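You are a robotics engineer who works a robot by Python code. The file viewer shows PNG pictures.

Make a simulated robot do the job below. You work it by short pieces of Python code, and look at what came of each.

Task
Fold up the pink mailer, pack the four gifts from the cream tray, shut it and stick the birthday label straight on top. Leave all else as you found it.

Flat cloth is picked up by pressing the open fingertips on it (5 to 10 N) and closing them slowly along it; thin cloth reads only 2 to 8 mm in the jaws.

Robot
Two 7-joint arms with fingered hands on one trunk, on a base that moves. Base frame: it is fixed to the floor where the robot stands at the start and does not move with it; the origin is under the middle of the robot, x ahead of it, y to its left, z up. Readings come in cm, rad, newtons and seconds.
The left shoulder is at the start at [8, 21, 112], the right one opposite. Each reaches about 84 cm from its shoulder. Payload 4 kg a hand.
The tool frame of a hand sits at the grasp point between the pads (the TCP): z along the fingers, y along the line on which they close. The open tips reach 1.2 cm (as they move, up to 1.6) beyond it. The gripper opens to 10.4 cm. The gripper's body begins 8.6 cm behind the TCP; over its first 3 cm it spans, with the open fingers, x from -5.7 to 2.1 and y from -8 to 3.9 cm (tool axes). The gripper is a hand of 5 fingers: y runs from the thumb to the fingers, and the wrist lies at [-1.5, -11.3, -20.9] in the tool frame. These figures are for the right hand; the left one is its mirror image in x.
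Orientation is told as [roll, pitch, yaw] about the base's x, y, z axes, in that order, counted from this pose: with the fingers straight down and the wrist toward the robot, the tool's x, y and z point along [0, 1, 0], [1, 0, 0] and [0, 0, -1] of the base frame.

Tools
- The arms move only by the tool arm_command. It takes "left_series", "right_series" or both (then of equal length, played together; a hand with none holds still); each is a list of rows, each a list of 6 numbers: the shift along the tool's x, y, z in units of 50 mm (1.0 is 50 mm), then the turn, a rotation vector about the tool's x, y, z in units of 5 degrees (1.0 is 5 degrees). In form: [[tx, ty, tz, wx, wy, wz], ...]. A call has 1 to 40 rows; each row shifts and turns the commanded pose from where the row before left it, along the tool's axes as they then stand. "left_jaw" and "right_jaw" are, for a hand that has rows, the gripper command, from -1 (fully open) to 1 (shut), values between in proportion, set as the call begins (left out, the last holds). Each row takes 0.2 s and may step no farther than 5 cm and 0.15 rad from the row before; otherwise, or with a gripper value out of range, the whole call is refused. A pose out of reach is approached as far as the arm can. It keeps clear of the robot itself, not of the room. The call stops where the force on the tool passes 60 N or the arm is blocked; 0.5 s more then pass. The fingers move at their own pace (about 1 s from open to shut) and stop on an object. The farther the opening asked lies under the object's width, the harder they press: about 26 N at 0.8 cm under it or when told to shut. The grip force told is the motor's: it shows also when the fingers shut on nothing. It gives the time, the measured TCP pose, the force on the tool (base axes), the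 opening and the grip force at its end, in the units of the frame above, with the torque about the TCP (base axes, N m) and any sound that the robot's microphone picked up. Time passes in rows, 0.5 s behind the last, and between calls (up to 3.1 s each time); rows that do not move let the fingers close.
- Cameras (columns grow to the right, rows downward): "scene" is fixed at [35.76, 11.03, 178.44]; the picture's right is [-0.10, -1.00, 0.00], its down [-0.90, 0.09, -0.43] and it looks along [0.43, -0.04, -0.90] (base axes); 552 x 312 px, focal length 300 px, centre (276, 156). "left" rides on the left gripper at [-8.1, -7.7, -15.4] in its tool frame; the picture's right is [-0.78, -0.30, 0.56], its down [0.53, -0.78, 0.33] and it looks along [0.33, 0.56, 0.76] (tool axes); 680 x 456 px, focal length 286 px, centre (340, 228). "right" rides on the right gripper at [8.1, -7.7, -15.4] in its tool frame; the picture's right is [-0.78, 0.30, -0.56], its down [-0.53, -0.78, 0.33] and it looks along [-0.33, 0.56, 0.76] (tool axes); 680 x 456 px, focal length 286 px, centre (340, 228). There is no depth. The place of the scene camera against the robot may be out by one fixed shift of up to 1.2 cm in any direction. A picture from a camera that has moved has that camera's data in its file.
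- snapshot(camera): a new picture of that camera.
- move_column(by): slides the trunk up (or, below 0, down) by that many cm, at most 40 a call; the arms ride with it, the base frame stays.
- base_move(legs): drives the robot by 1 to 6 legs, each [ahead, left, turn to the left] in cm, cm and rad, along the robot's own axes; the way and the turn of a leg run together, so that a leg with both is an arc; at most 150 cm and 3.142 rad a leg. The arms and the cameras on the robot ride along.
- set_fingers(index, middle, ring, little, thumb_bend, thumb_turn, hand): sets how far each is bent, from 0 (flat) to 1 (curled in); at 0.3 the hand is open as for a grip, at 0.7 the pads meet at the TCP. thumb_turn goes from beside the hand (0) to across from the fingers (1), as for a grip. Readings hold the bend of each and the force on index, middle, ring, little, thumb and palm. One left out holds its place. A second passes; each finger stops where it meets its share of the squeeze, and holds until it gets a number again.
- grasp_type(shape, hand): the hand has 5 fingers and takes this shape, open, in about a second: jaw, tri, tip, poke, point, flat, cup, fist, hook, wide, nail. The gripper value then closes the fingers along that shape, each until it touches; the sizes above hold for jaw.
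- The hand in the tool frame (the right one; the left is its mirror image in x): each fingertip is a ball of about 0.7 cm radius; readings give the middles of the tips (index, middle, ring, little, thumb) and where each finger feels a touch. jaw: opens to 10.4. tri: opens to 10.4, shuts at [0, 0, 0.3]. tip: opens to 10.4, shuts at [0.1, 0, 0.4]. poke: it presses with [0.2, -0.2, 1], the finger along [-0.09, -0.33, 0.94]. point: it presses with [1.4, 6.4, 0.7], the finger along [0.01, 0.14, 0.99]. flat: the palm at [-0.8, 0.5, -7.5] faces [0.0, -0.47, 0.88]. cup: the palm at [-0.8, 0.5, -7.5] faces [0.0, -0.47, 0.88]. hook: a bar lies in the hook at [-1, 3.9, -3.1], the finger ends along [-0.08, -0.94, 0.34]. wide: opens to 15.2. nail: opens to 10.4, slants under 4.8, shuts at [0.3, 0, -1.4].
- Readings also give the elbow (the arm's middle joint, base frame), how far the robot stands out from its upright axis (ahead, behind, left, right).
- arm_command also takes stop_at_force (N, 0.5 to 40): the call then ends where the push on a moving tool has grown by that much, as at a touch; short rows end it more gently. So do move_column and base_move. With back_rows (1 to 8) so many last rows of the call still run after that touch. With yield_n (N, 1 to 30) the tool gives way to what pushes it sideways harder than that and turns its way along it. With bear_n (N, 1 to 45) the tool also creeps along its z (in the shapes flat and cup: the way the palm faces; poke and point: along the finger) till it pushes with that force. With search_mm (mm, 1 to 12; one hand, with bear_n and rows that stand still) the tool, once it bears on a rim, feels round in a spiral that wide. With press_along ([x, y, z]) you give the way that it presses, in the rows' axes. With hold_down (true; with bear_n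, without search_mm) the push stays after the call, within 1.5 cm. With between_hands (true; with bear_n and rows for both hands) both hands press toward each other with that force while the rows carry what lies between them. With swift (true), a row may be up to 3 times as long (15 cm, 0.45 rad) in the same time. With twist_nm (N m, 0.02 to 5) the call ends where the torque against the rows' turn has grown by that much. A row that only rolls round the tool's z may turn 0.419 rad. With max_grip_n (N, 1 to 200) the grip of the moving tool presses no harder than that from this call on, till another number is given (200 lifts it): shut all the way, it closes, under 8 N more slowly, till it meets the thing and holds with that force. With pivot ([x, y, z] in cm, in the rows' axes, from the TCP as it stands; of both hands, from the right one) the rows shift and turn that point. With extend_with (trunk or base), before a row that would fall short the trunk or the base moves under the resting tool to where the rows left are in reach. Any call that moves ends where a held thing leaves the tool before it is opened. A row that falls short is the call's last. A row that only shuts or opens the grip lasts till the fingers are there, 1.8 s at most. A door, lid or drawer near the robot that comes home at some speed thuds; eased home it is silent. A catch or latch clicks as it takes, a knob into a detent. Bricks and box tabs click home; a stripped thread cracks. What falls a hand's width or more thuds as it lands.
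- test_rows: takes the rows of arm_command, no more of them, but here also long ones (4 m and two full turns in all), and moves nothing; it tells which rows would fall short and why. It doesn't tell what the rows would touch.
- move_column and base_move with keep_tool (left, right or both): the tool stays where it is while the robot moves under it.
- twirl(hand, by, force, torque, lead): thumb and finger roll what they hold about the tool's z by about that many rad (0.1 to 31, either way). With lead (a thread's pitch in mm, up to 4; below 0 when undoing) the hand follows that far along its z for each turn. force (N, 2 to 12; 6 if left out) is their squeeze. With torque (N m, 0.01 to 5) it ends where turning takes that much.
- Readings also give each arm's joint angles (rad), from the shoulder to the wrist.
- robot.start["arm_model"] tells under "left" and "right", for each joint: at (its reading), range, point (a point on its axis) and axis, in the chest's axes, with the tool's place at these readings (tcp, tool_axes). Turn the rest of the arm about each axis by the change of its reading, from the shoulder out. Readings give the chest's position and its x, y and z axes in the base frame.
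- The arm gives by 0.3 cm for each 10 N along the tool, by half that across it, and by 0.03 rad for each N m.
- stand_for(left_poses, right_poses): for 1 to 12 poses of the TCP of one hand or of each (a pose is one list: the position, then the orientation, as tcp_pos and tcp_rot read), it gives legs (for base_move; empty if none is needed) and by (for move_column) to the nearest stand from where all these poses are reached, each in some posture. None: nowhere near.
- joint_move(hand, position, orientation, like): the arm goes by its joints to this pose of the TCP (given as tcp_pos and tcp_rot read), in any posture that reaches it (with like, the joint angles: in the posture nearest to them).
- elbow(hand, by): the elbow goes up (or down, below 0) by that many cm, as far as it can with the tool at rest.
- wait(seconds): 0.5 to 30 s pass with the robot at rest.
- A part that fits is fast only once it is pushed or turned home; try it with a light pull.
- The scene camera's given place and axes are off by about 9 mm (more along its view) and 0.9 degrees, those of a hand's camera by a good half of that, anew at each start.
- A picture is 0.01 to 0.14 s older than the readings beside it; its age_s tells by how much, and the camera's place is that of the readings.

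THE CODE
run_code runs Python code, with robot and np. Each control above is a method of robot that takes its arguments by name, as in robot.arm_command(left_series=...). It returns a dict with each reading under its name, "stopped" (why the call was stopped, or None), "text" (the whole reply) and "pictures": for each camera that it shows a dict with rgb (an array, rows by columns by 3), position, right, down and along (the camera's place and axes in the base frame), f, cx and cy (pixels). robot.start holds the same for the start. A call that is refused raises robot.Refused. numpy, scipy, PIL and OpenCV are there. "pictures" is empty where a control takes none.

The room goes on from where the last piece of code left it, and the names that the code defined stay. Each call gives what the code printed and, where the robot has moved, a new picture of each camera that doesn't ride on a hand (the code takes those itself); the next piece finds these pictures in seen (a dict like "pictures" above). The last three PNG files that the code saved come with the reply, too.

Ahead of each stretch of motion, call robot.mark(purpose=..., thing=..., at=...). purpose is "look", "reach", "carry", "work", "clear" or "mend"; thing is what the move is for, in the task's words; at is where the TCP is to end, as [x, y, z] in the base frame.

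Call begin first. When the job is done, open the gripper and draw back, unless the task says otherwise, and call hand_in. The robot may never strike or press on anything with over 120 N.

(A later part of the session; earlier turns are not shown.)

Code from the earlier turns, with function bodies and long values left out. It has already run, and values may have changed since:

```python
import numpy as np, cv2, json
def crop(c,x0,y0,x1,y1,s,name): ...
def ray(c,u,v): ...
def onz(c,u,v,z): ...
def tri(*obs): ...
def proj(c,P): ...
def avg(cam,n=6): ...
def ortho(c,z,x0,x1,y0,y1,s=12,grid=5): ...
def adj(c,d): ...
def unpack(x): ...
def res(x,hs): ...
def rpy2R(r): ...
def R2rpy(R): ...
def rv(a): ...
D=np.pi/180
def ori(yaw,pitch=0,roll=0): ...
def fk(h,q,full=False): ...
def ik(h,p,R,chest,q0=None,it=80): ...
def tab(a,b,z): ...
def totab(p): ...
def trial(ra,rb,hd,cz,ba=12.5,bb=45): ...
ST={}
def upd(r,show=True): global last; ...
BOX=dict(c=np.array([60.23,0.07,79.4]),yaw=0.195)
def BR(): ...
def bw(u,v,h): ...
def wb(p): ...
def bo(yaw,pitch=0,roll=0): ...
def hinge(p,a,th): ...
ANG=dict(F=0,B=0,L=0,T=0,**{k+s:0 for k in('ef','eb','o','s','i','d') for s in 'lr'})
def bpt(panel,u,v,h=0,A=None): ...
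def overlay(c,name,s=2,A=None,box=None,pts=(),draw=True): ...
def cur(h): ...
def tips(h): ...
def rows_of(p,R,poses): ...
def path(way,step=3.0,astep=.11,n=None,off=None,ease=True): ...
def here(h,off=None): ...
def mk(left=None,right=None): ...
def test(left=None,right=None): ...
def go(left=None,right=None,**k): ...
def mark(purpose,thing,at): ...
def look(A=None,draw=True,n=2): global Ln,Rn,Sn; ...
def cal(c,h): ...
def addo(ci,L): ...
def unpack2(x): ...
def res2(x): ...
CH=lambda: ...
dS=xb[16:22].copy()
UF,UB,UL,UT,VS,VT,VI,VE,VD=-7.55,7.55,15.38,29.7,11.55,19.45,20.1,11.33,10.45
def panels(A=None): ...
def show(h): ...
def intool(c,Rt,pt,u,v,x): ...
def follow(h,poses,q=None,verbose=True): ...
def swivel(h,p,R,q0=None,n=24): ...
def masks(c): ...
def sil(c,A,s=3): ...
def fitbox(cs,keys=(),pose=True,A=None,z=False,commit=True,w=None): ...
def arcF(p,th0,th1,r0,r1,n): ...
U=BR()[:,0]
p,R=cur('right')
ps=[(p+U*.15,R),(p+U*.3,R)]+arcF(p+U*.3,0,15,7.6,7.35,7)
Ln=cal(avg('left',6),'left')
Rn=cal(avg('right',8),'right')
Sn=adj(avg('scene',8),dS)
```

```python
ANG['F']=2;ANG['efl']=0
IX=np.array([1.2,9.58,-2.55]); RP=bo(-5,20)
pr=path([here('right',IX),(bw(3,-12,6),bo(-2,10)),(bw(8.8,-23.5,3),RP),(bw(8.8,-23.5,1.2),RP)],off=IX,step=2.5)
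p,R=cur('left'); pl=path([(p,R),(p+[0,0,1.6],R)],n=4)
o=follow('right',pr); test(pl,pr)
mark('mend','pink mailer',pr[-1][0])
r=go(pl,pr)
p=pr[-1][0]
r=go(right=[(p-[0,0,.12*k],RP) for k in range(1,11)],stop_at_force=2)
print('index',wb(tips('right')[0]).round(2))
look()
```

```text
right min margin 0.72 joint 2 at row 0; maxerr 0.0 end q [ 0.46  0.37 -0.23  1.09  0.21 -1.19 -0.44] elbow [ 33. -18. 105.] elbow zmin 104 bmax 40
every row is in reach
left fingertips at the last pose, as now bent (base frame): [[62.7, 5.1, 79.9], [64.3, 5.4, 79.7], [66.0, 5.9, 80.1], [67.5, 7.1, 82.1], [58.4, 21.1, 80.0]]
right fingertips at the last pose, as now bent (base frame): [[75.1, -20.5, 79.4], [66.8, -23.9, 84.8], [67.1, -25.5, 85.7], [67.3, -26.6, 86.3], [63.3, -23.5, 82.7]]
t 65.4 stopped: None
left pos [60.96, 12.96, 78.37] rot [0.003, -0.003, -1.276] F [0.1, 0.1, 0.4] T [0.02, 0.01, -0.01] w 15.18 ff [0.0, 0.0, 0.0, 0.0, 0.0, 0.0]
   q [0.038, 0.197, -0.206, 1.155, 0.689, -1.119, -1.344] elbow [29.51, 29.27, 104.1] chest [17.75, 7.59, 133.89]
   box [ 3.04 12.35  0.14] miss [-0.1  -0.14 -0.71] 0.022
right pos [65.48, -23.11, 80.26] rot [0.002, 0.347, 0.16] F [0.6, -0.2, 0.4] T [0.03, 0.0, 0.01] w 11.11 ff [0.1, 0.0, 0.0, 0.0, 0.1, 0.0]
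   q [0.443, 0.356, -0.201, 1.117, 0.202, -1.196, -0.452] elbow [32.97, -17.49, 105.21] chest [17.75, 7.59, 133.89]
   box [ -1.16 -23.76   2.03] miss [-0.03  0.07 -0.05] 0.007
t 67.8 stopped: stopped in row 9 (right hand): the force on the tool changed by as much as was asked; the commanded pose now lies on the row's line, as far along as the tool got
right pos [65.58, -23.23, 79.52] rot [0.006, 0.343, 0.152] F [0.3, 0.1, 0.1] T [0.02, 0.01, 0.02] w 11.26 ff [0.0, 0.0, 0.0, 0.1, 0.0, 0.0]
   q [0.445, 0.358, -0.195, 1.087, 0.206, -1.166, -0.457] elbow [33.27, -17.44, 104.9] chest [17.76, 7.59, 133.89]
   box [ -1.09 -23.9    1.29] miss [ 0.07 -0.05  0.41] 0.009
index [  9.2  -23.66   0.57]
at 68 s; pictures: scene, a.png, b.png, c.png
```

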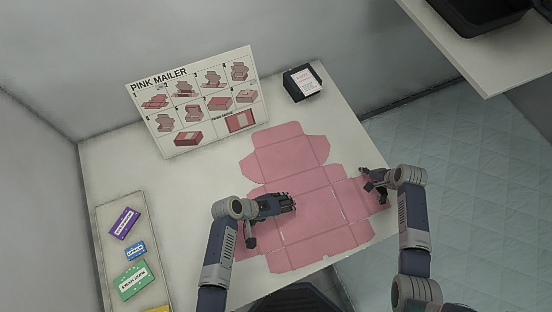

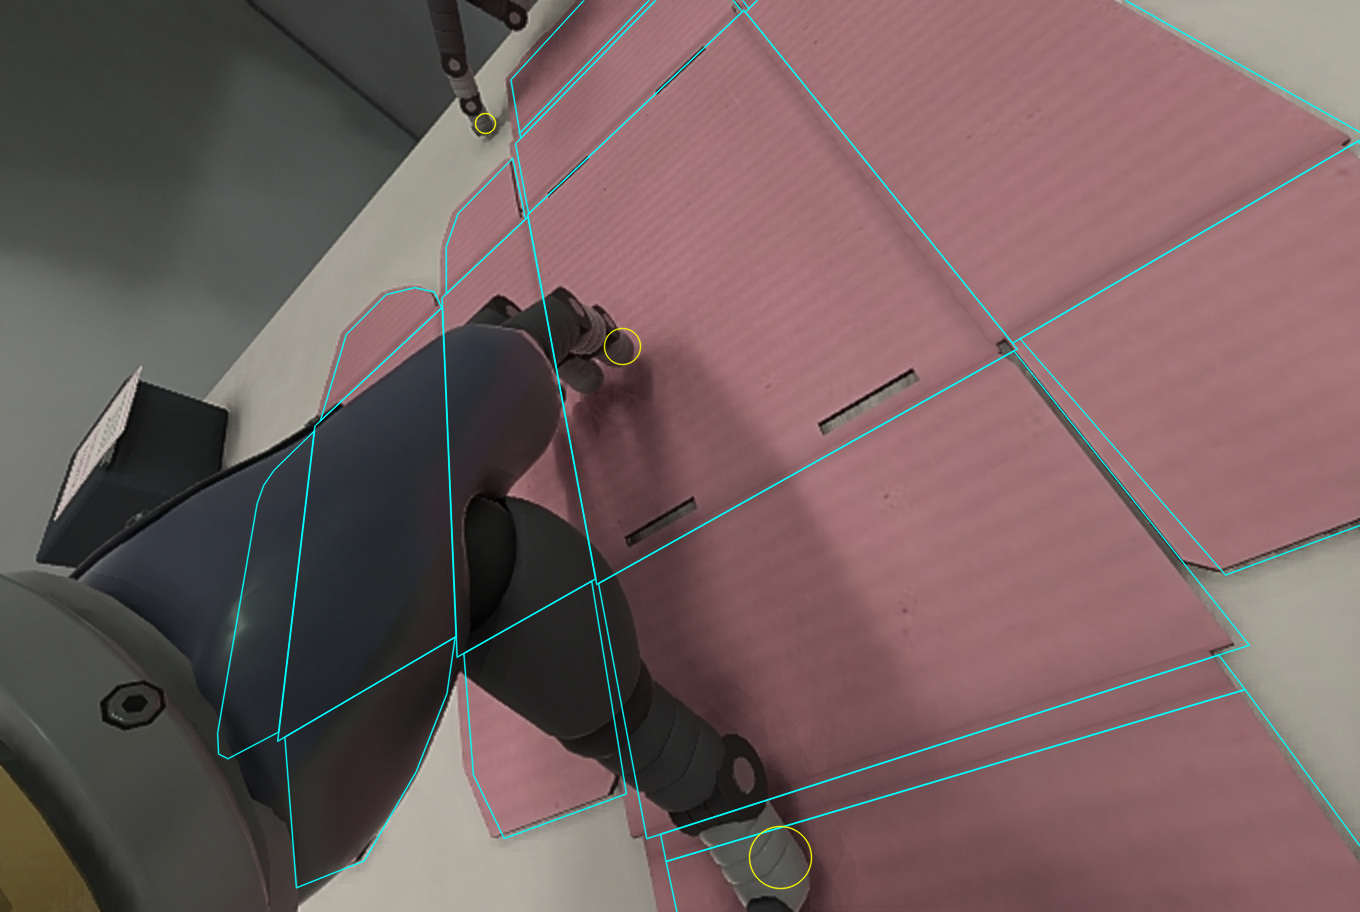

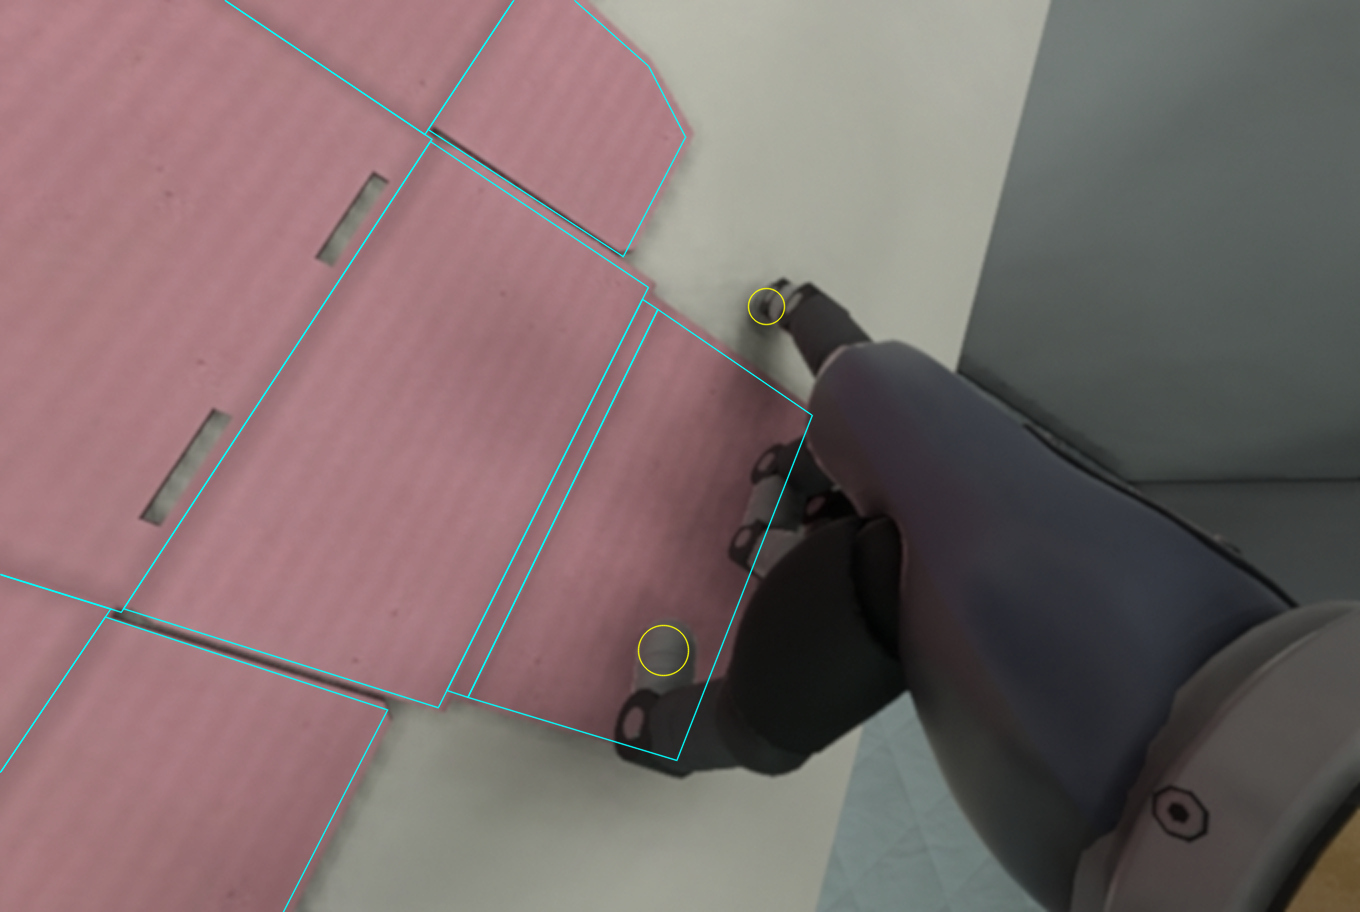

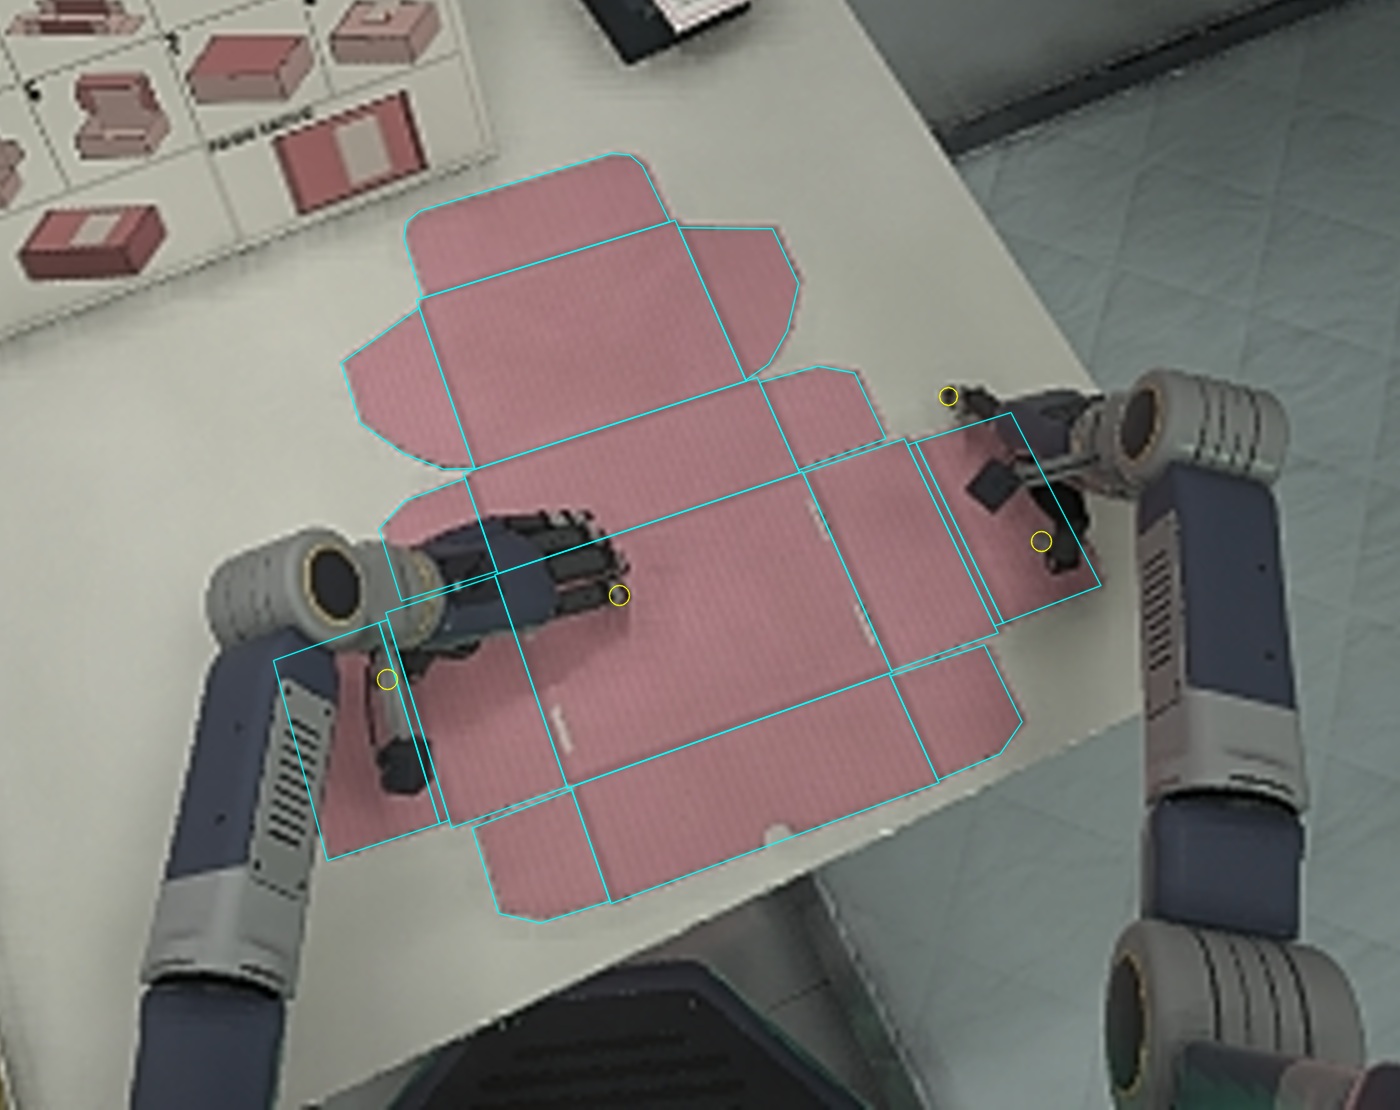

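```python
p,R=cur('right'); U=BR()[:,0]; V=BR()[:,1]
ps=[(p,R)]*2+path([(p,R),(p-6*U+.3*V,R),(p-11.8*U+1.2*V,R)],step=.9)
mark('work','pink mailer',ps[-1][0])
r=go(right=ps,bear_n=2,press_along=[float(x) for x in R.T@[0,0,-1]])
look(draw=False)
```

```text
t 72.1 stopped: None
right pos [53.91, -24.84, 79.57] rot [0.004, 0.341, 0.146] F [-1.3, -0.3, 2.3] T [0.05, -0.17, -0.01] w 11.31 ff [1.8, 0.0, 0.0, 0.0, 0.1, 0.1]
   q [0.599, 0.007, -0.101, 1.475, 0.194, -1.244, -0.682] elbow [23.91, -12.62, 103.74] chest [17.74, 7.5, 133.82]
   touch [[1.96, 9.89, -2.12], None, None, None, None]
   box [-12.81 -22.69   1.34] miss [0.08 0.03 0.05] 0.006
at 72 s; pictures: scene, a.png, b.png, c.png
```

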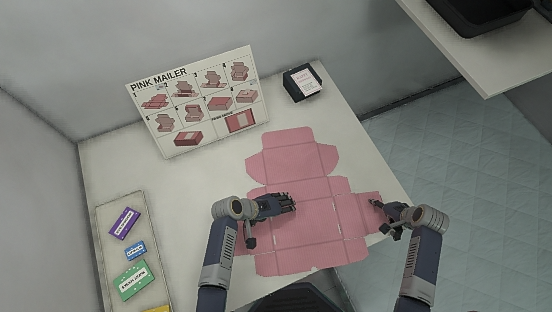

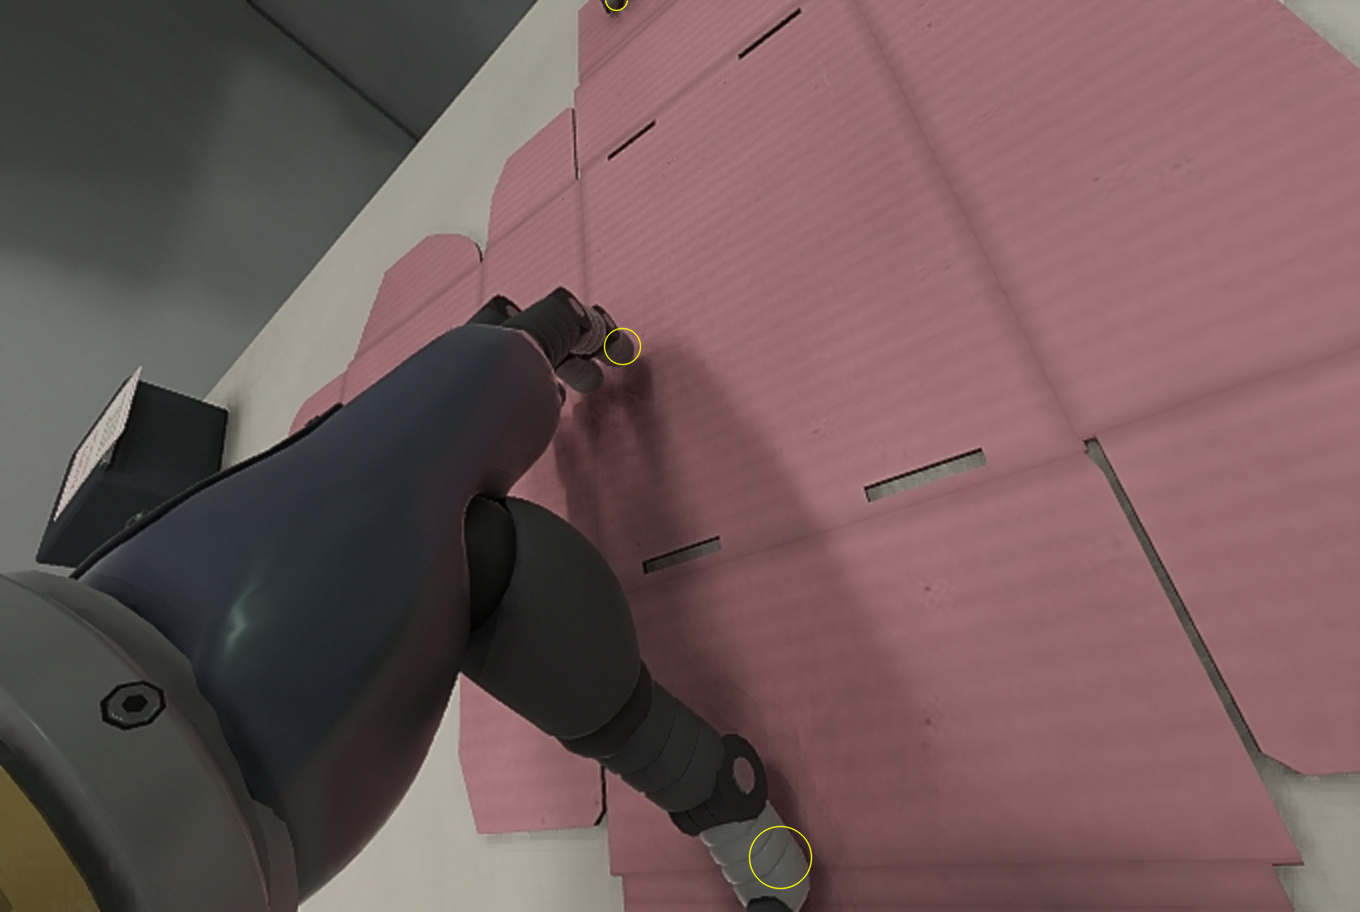

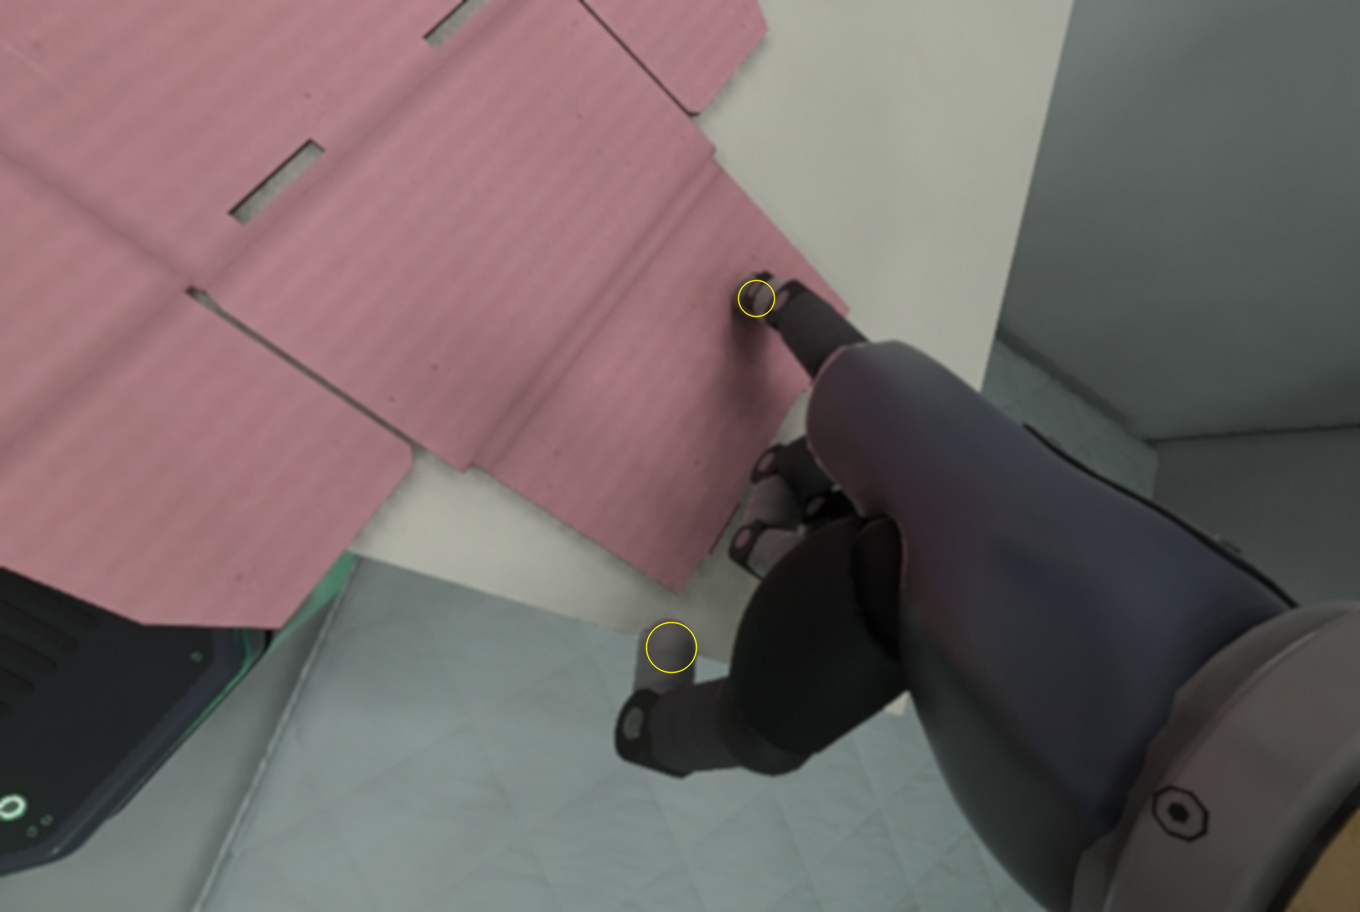

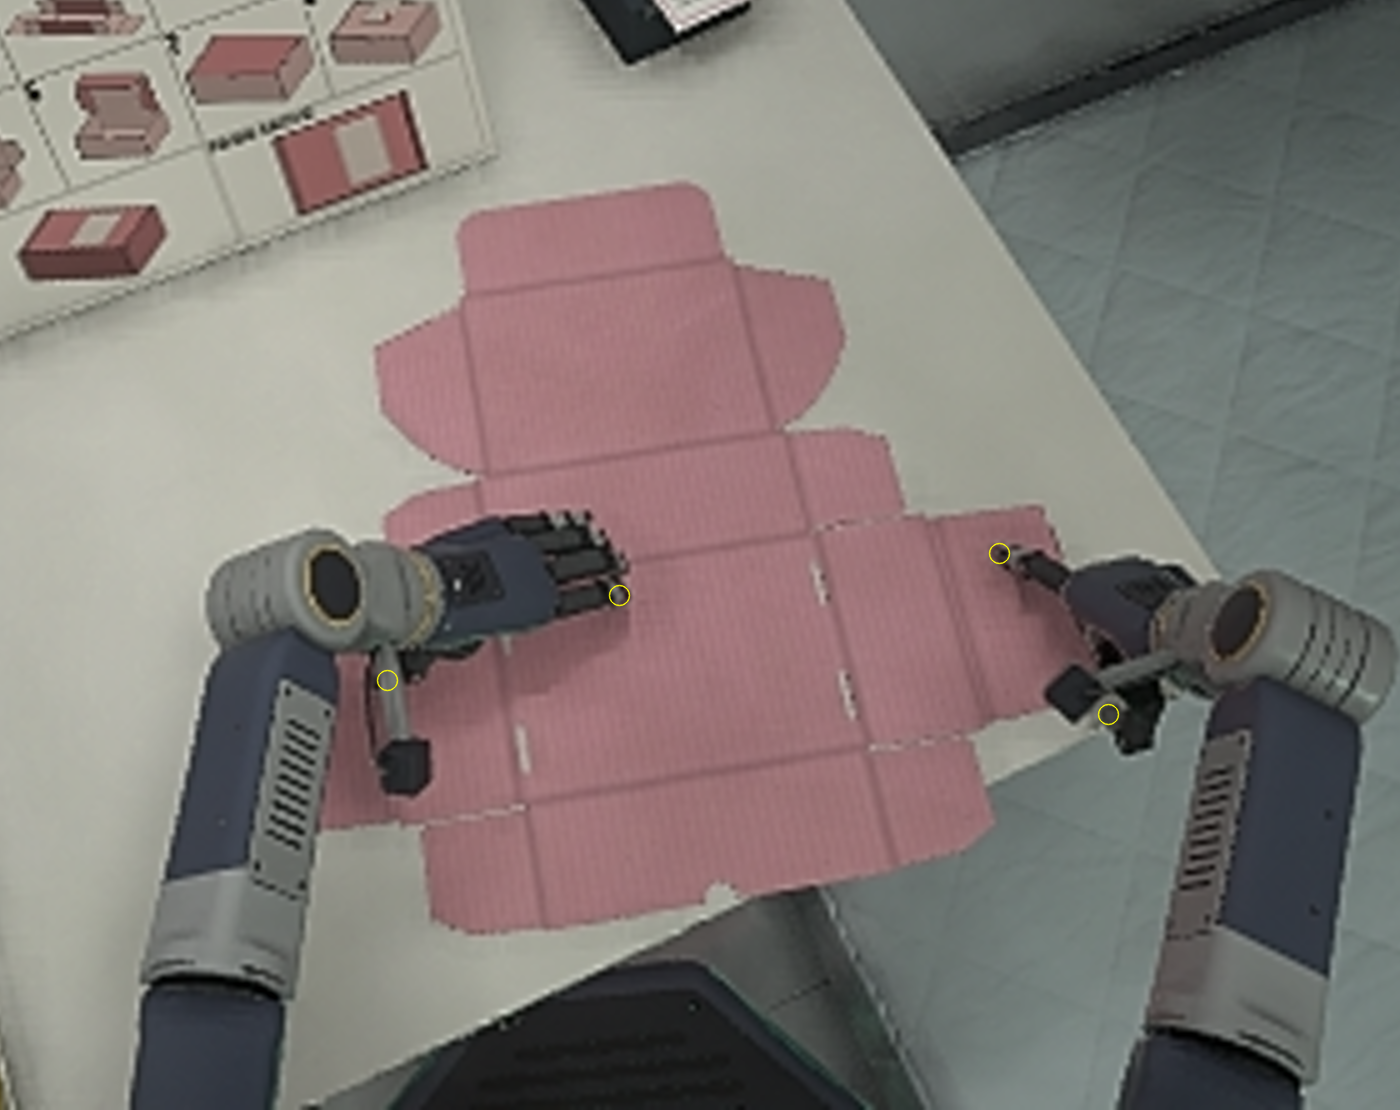

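```python
BOX['c']=np.array([58.3,1.7,78.23]);BOX['yaw']=.06
fitbox([Sn]); fitbox([Rn,Sn,Ln],w=[1,2,.5])
for u,v in[(350,551),(630,634),(900,712)]: P=onz(Rn,u/2,v/2,78.08); print(totab(P).round(2),wb(P).round(2))
for v in(0,-5,-8,-10,-11.3): print(v,totab(bw(-15.2,v,0)).round(2))
overlay(Ln,'a.png');overlay(Rn,'b.png')
```

```text
cost 3176 -> 3101 c [58.27  1.62 78.23] yaw 0.070 {}
cost 13331 -> 11775 c [58.35  1.89 78.23] yaw 0.065 {}
[ 0.22 20.33 78.08] [-11.01 -18.28  -0.15]
[ 0.35 11.41 78.08] [ -8.73 -26.9   -0.15]
[ 0.63 -1.5  78.08] [ -5.35 -39.36  -0.15]
0 [ 0.55 39.08 78.23]
-5 [-0.65 34.23 78.23]
-8 [-1.38 31.31 78.23]
-10 [-1.86 29.37 78.23]
-11.3 [-2.17 28.11 78.23]
at 72 s; pictures: a.png, b.png
```

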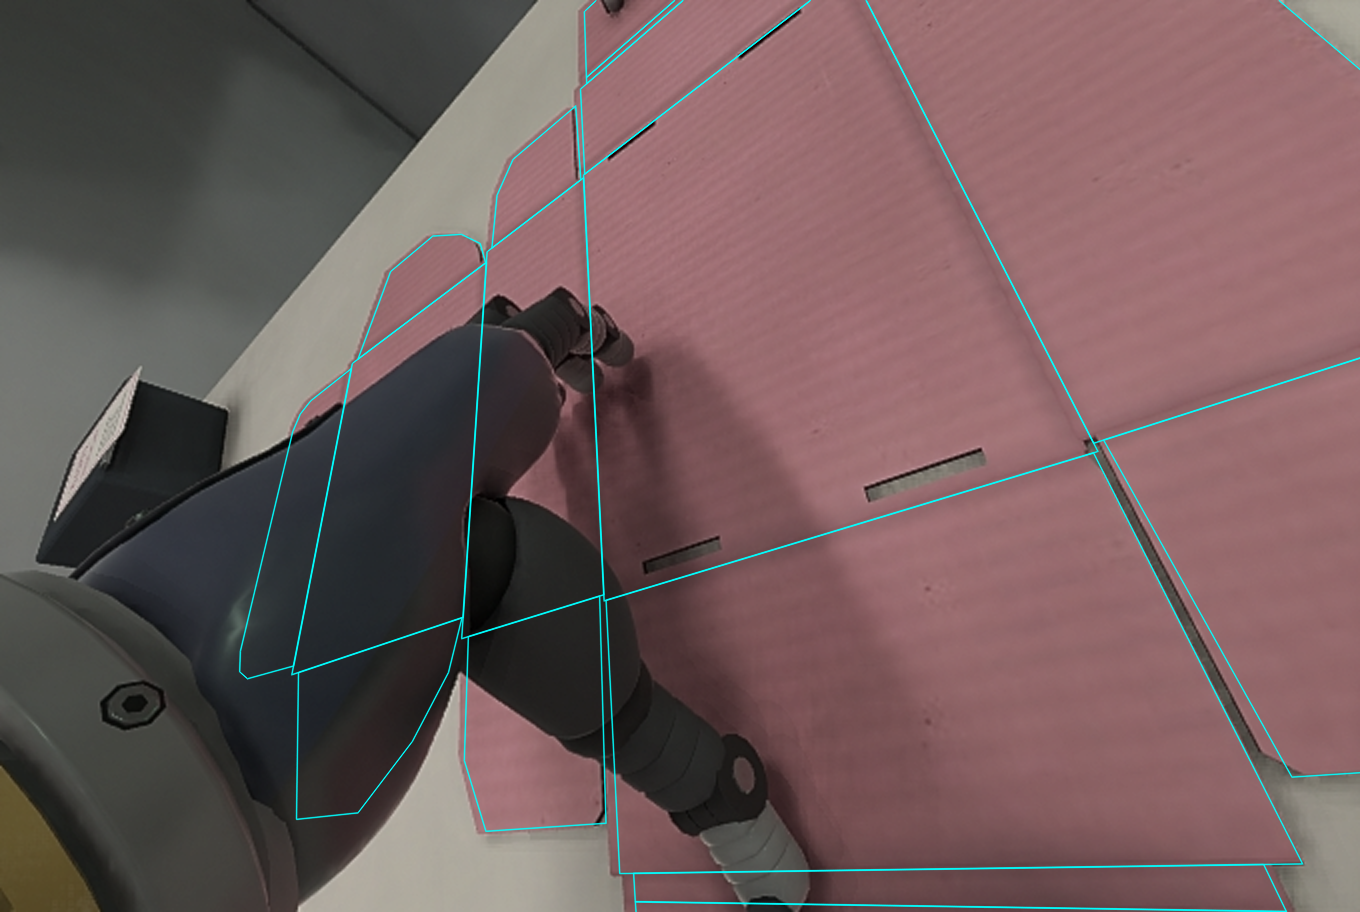

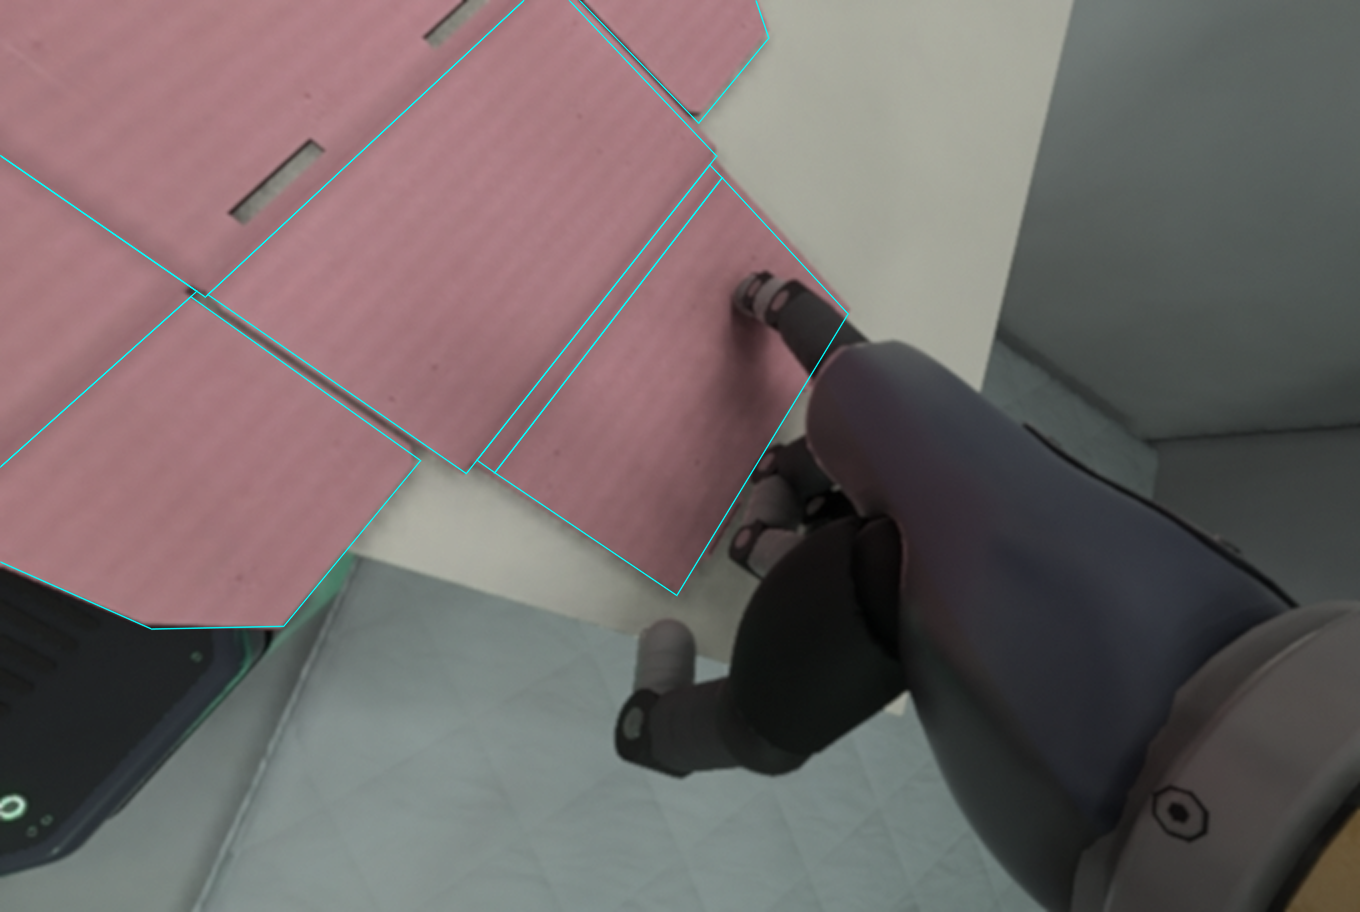

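```python
TH=np.array([0.07,-2.92,-1.45]); RF=bo(8,-20)
pr=path([here('right',TH),(wb(here('right',TH)[0])*0+here('right',TH)[0]+[-1.5,0,1.8],cur('right')[1]),(bw(-16.5,-15,4),bo(6,-8)),(bw(-17.2,-10.6,1),RF),(bw(-16.8,-10.3,-1.3),RF)],off=TH,step=2.2)
o=follow('right',pr); test(right=pr)
p,R=cur('left')
mark('reach','pink mailer: front wall',pr[-1][0])
r=go(left=path([(p,R),(p-[0,0,.55],R)],n=3),right=pr)
p,R=cur('left'); r=go(left=[(p,R)]*4,bear_n=8,hold_down=True)
print('thumb',wb(tips('right')[4]).round(2),'index',wb(tips('right')[0]).round(2))
look()
```

```text
right min margin 0.42 joint 2 at row 10; maxerr 0.0 end q [ 0.49 -0.68 -0.03  1.48  1.68 -0.53 -2.12] elbow [  7.  -4. 112.] elbow zmin 104 bmax 46
every row is in reach
right fingertips at the last pose, as now bent (base frame): [[52.9, -5.4, 82.4], [43.5, -10.2, 80.9], [43.3, -11.9, 81.5], [43.3, -13.0, 82.1], [42.1, -9.5, 77.0]]
t 76.8 stopped: None
left pos [61.03, 13.07, 77.79] rot [0.003, -0.003, -1.276] F [0.5, 0.4, 0.4] T [0.01, -0.03, 0.0] w 15.18 ff [0.0, 0.1, 0.0, 0.0, 0.1, 0.1]
   q [0.038, 0.208, -0.206, 1.126, 0.696, -1.105, -1.358] elbow [29.77, 29.11, 103.97] chest [17.66, 7.46, 133.83]
   box [ 3.4  10.98 -0.44] miss [ 0.08  0.11 -0.02] 0.0
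right pos [45.41, -9.0, 76.72] rot [-0.005, -0.338, 0.206] F [0.9, 0.3, 0.8] T [-0.05, -0.02, -0.02] w 11.14 ff [0.0, 0.1, 0.0, 0.0, 0.0, 0.1]
   q [-0.634, -0.7, 0.072, 1.497, 1.119, 0.314, -0.852] elbow [8.44, -25.54, 112.03] chest [17.66, 7.46, 133.83]
   box [-13.61 -10.03  -1.51] miss [-0.02 -0.11  0.15] 0.012
t 78.1 stopped: None
left pos [61.05, 13.1, 77.59] rot [0.007, -0.013, -1.275] F [-0.9, 0.7, 7.7] T [-0.18, -0.12, -0.03] w 15.18 ff [0.1, 5.0, 0.0, 0.0, 2.9, 0.1]
   q [0.038, 0.209, -0.202, 1.107, 0.712, -1.089, -1.377] elbow [29.81, 29.0, 103.97] chest [17.43, 7.57, 133.68]
   touch [None, [0.77, 8.73, -0.72], None, None, [-0.07, -8.43, -0.87]]
   box [ 3.42 11.01 -0.64] miss [ 0.02  0.03 -0.2 ] 0.011
thumb [-17.01 -10.37  -1.19] index [-5.74 -7.66  3.9 ]
at 78 s; pictures: scene, a.png, b.png, c.png
```

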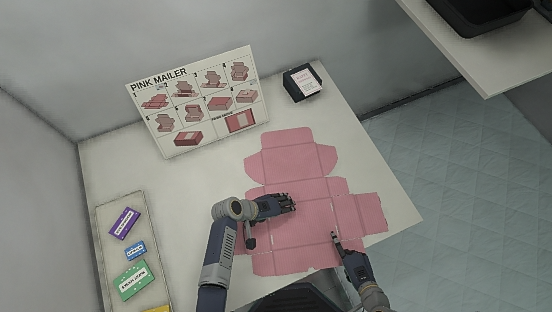

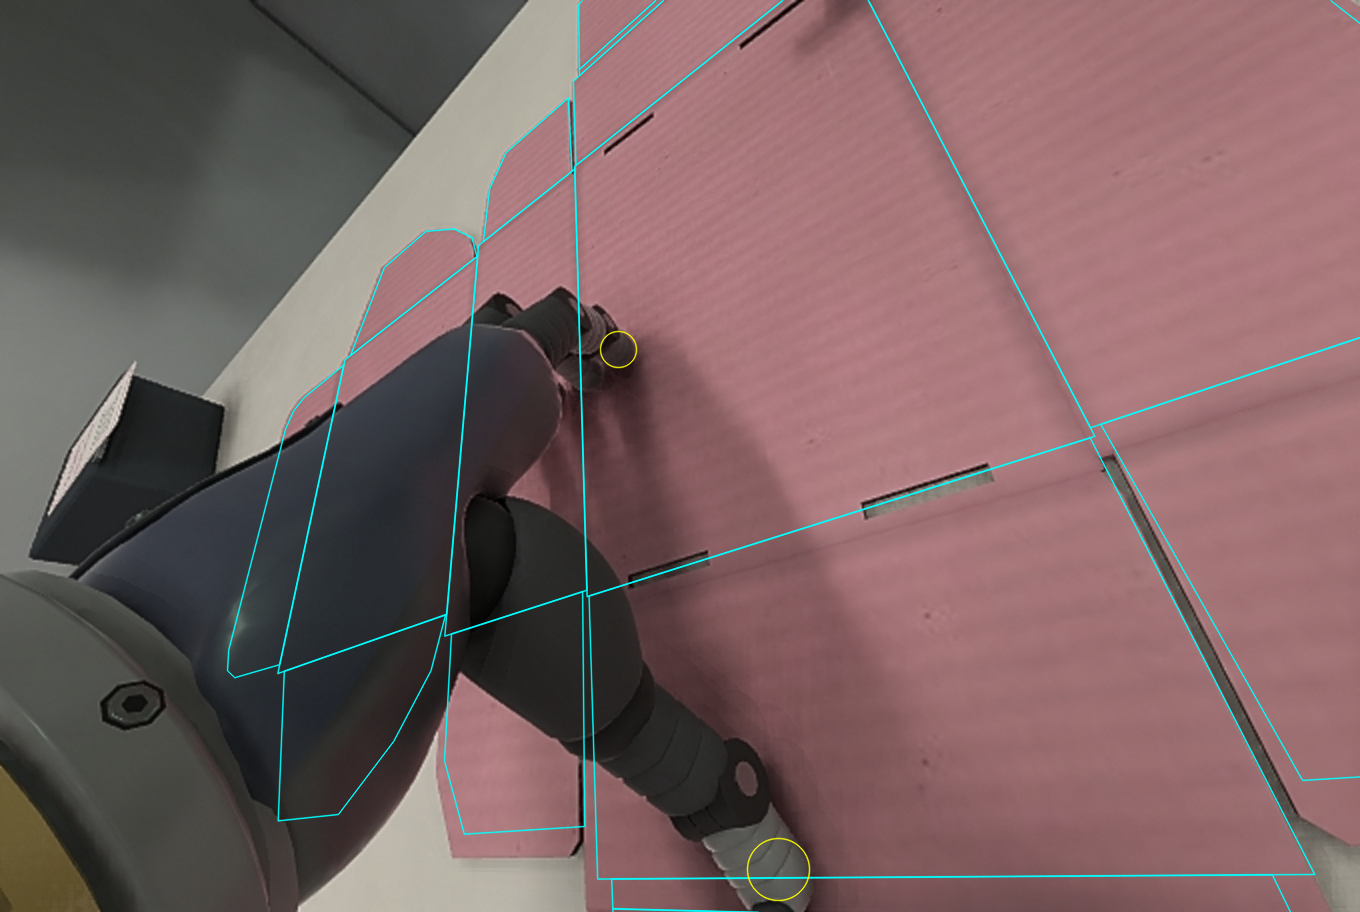

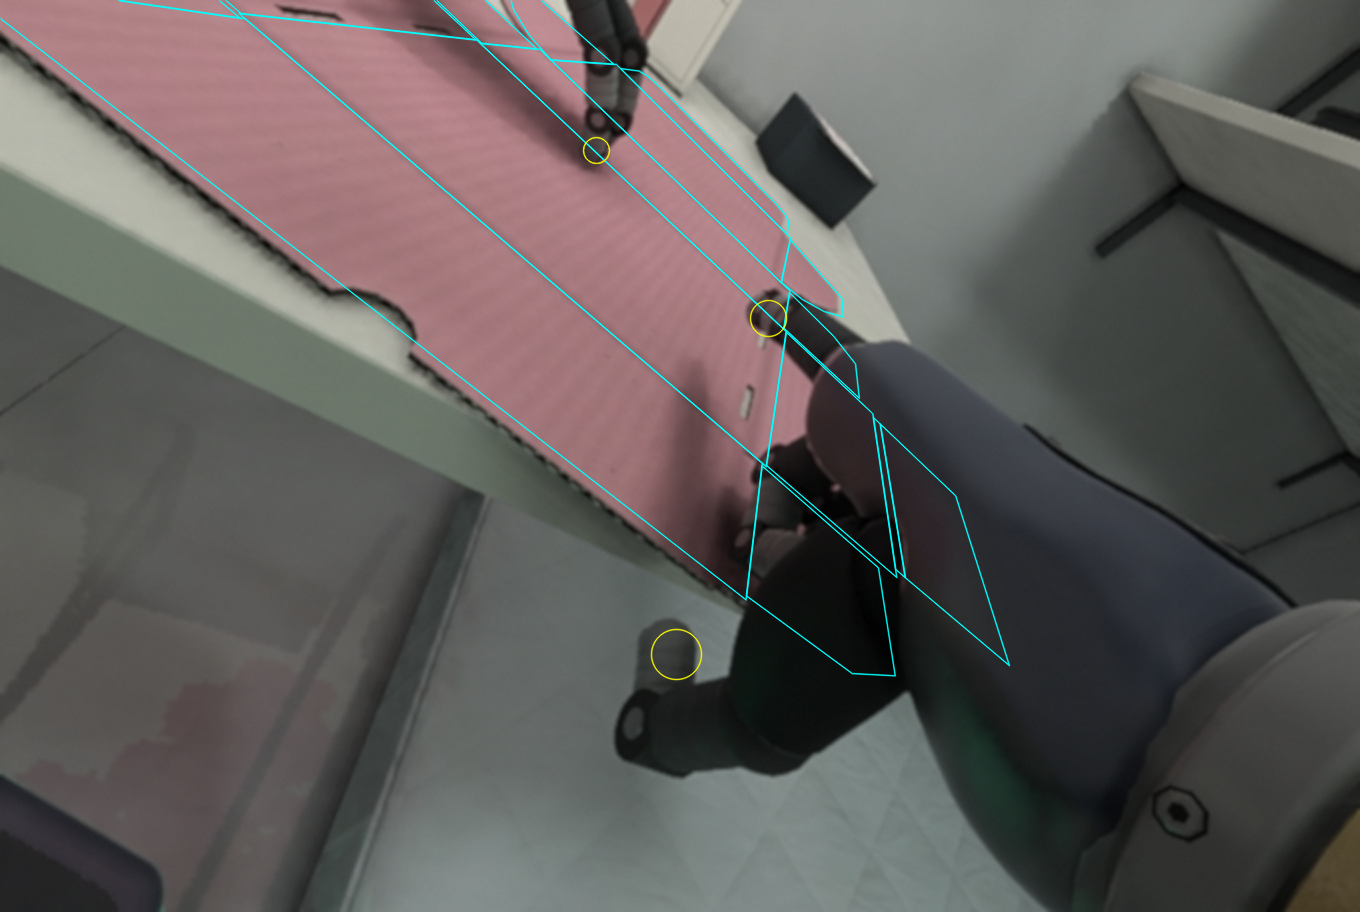

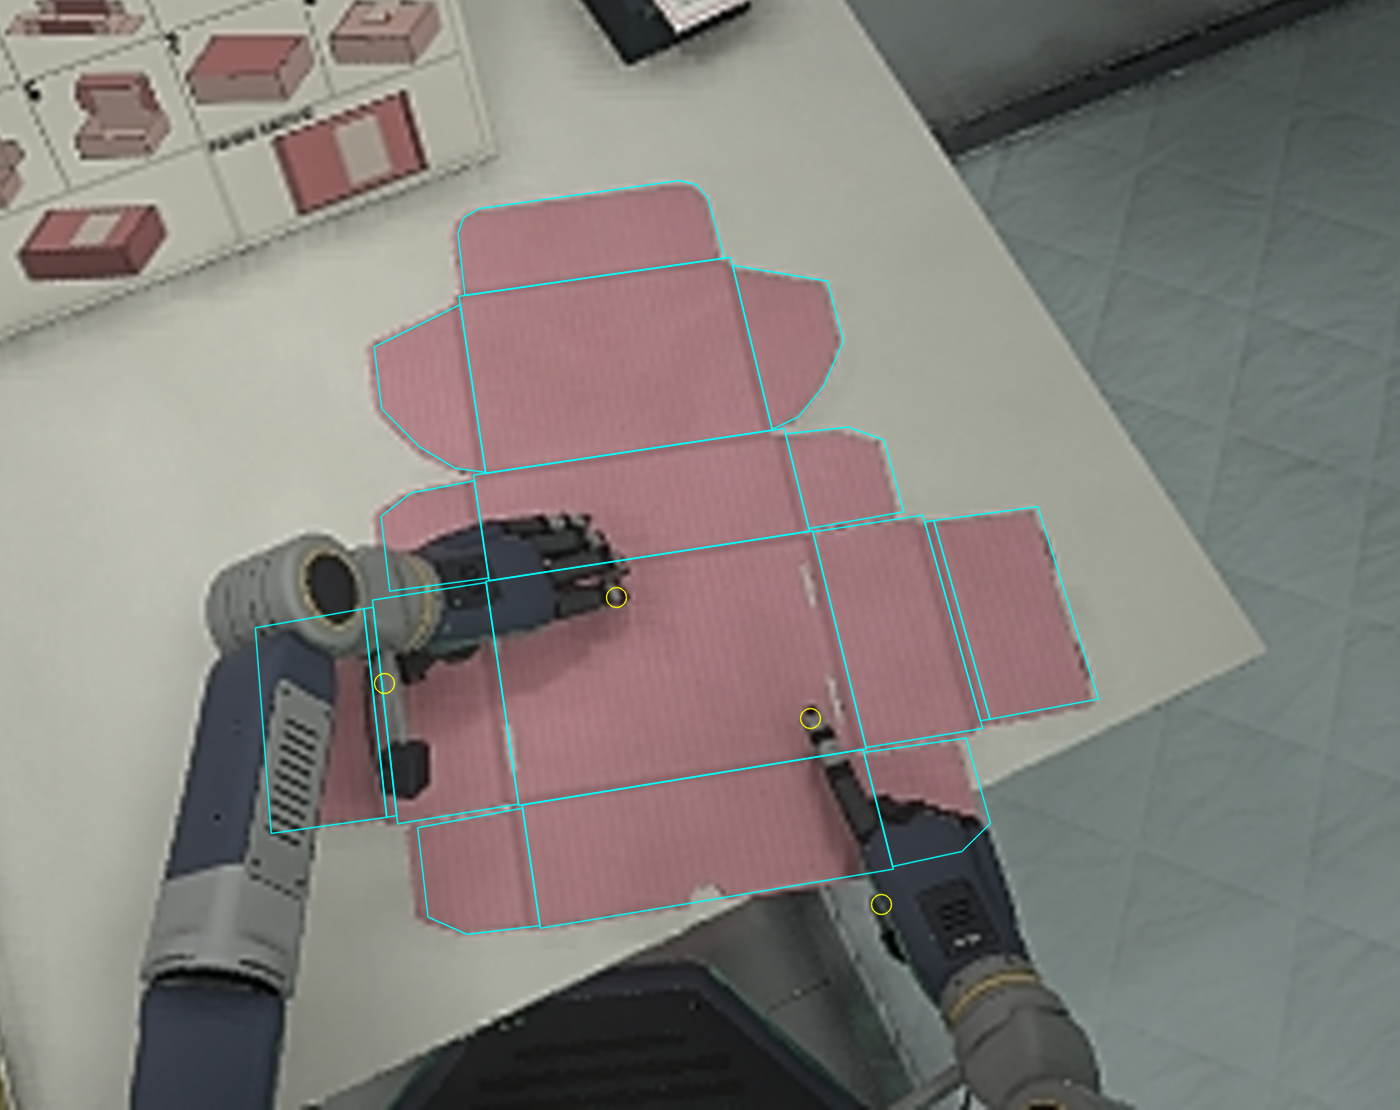

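```python
fitbox([Rn,Sn,Ln],w=[.5,2,1],A=dict(F=0))
print([ (v,totab(bw(-15.2,v,0))[0].round(2)) for v in(-8,-10,-11.3)])
RF=cur('right')[1]
def polF(th,rr,v): return bw(UF-rr*np.cos(th*D),v,rr*np.sin(th*D))
way=[here('right',TH),(bw(-14.45,-10.1,-1.15),RF)]+[(polF(th,rr,v),RF) for th,rr,v in[(0,6.85,-10),(12,6.7,-9.6),(25,6.5,-9.2),(45,6.3,-8.5),(65,6.2,-8),(85,6.2,-8),(102,6.2,-8)]]
pr=path(way,off=TH,step=.9); test(right=pr)
mark('work','pink mailer: front wall',pr[-1][0])
r=go(right=pr)
look(A=dict(F=109))
```

```text
cost 13948 -> 11578 c [58.22  2.61 78.23] yaw 0.056 {}
[(-8, np.float64(-1.32)), (-10, np.float64(-1.82)), (-11.3, np.float64(-2.14))]
every row is in reach
right fingertips at the last pose, as now bent (base frame): [[63.5, -2.3, 89.3], [53.9, -6.4, 88.1], [53.7, -8.0, 88.8], [53.6, -9.2, 89.3], [52.4, -5.7, 84.3]]
t 83.0 stopped: None
right pos [55.53, -5.33, 83.81] rot [-0.007, -0.342, 0.212] F [-4.4, -4.6, -2.2] T [0.08, -0.16, 0.15] w 11.27 ff [0.0, 0.1, 0.0, 0.0, 6.5, 0.0]
   q [0.48, -0.538, -0.325, 1.7, 0.721, -0.361, -1.065] elbow [9.91, -6.25, 108.82] chest [17.6, 7.57, 133.9]
   touch [None, None, None, None, [0.03, -2.62, -1.79]]
   box [-3.12 -7.78  5.58] miss [-0.06 -0.19 -0.09] 0.007
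at 83 s; pictures: scene, a.png, b.png, c.png
```

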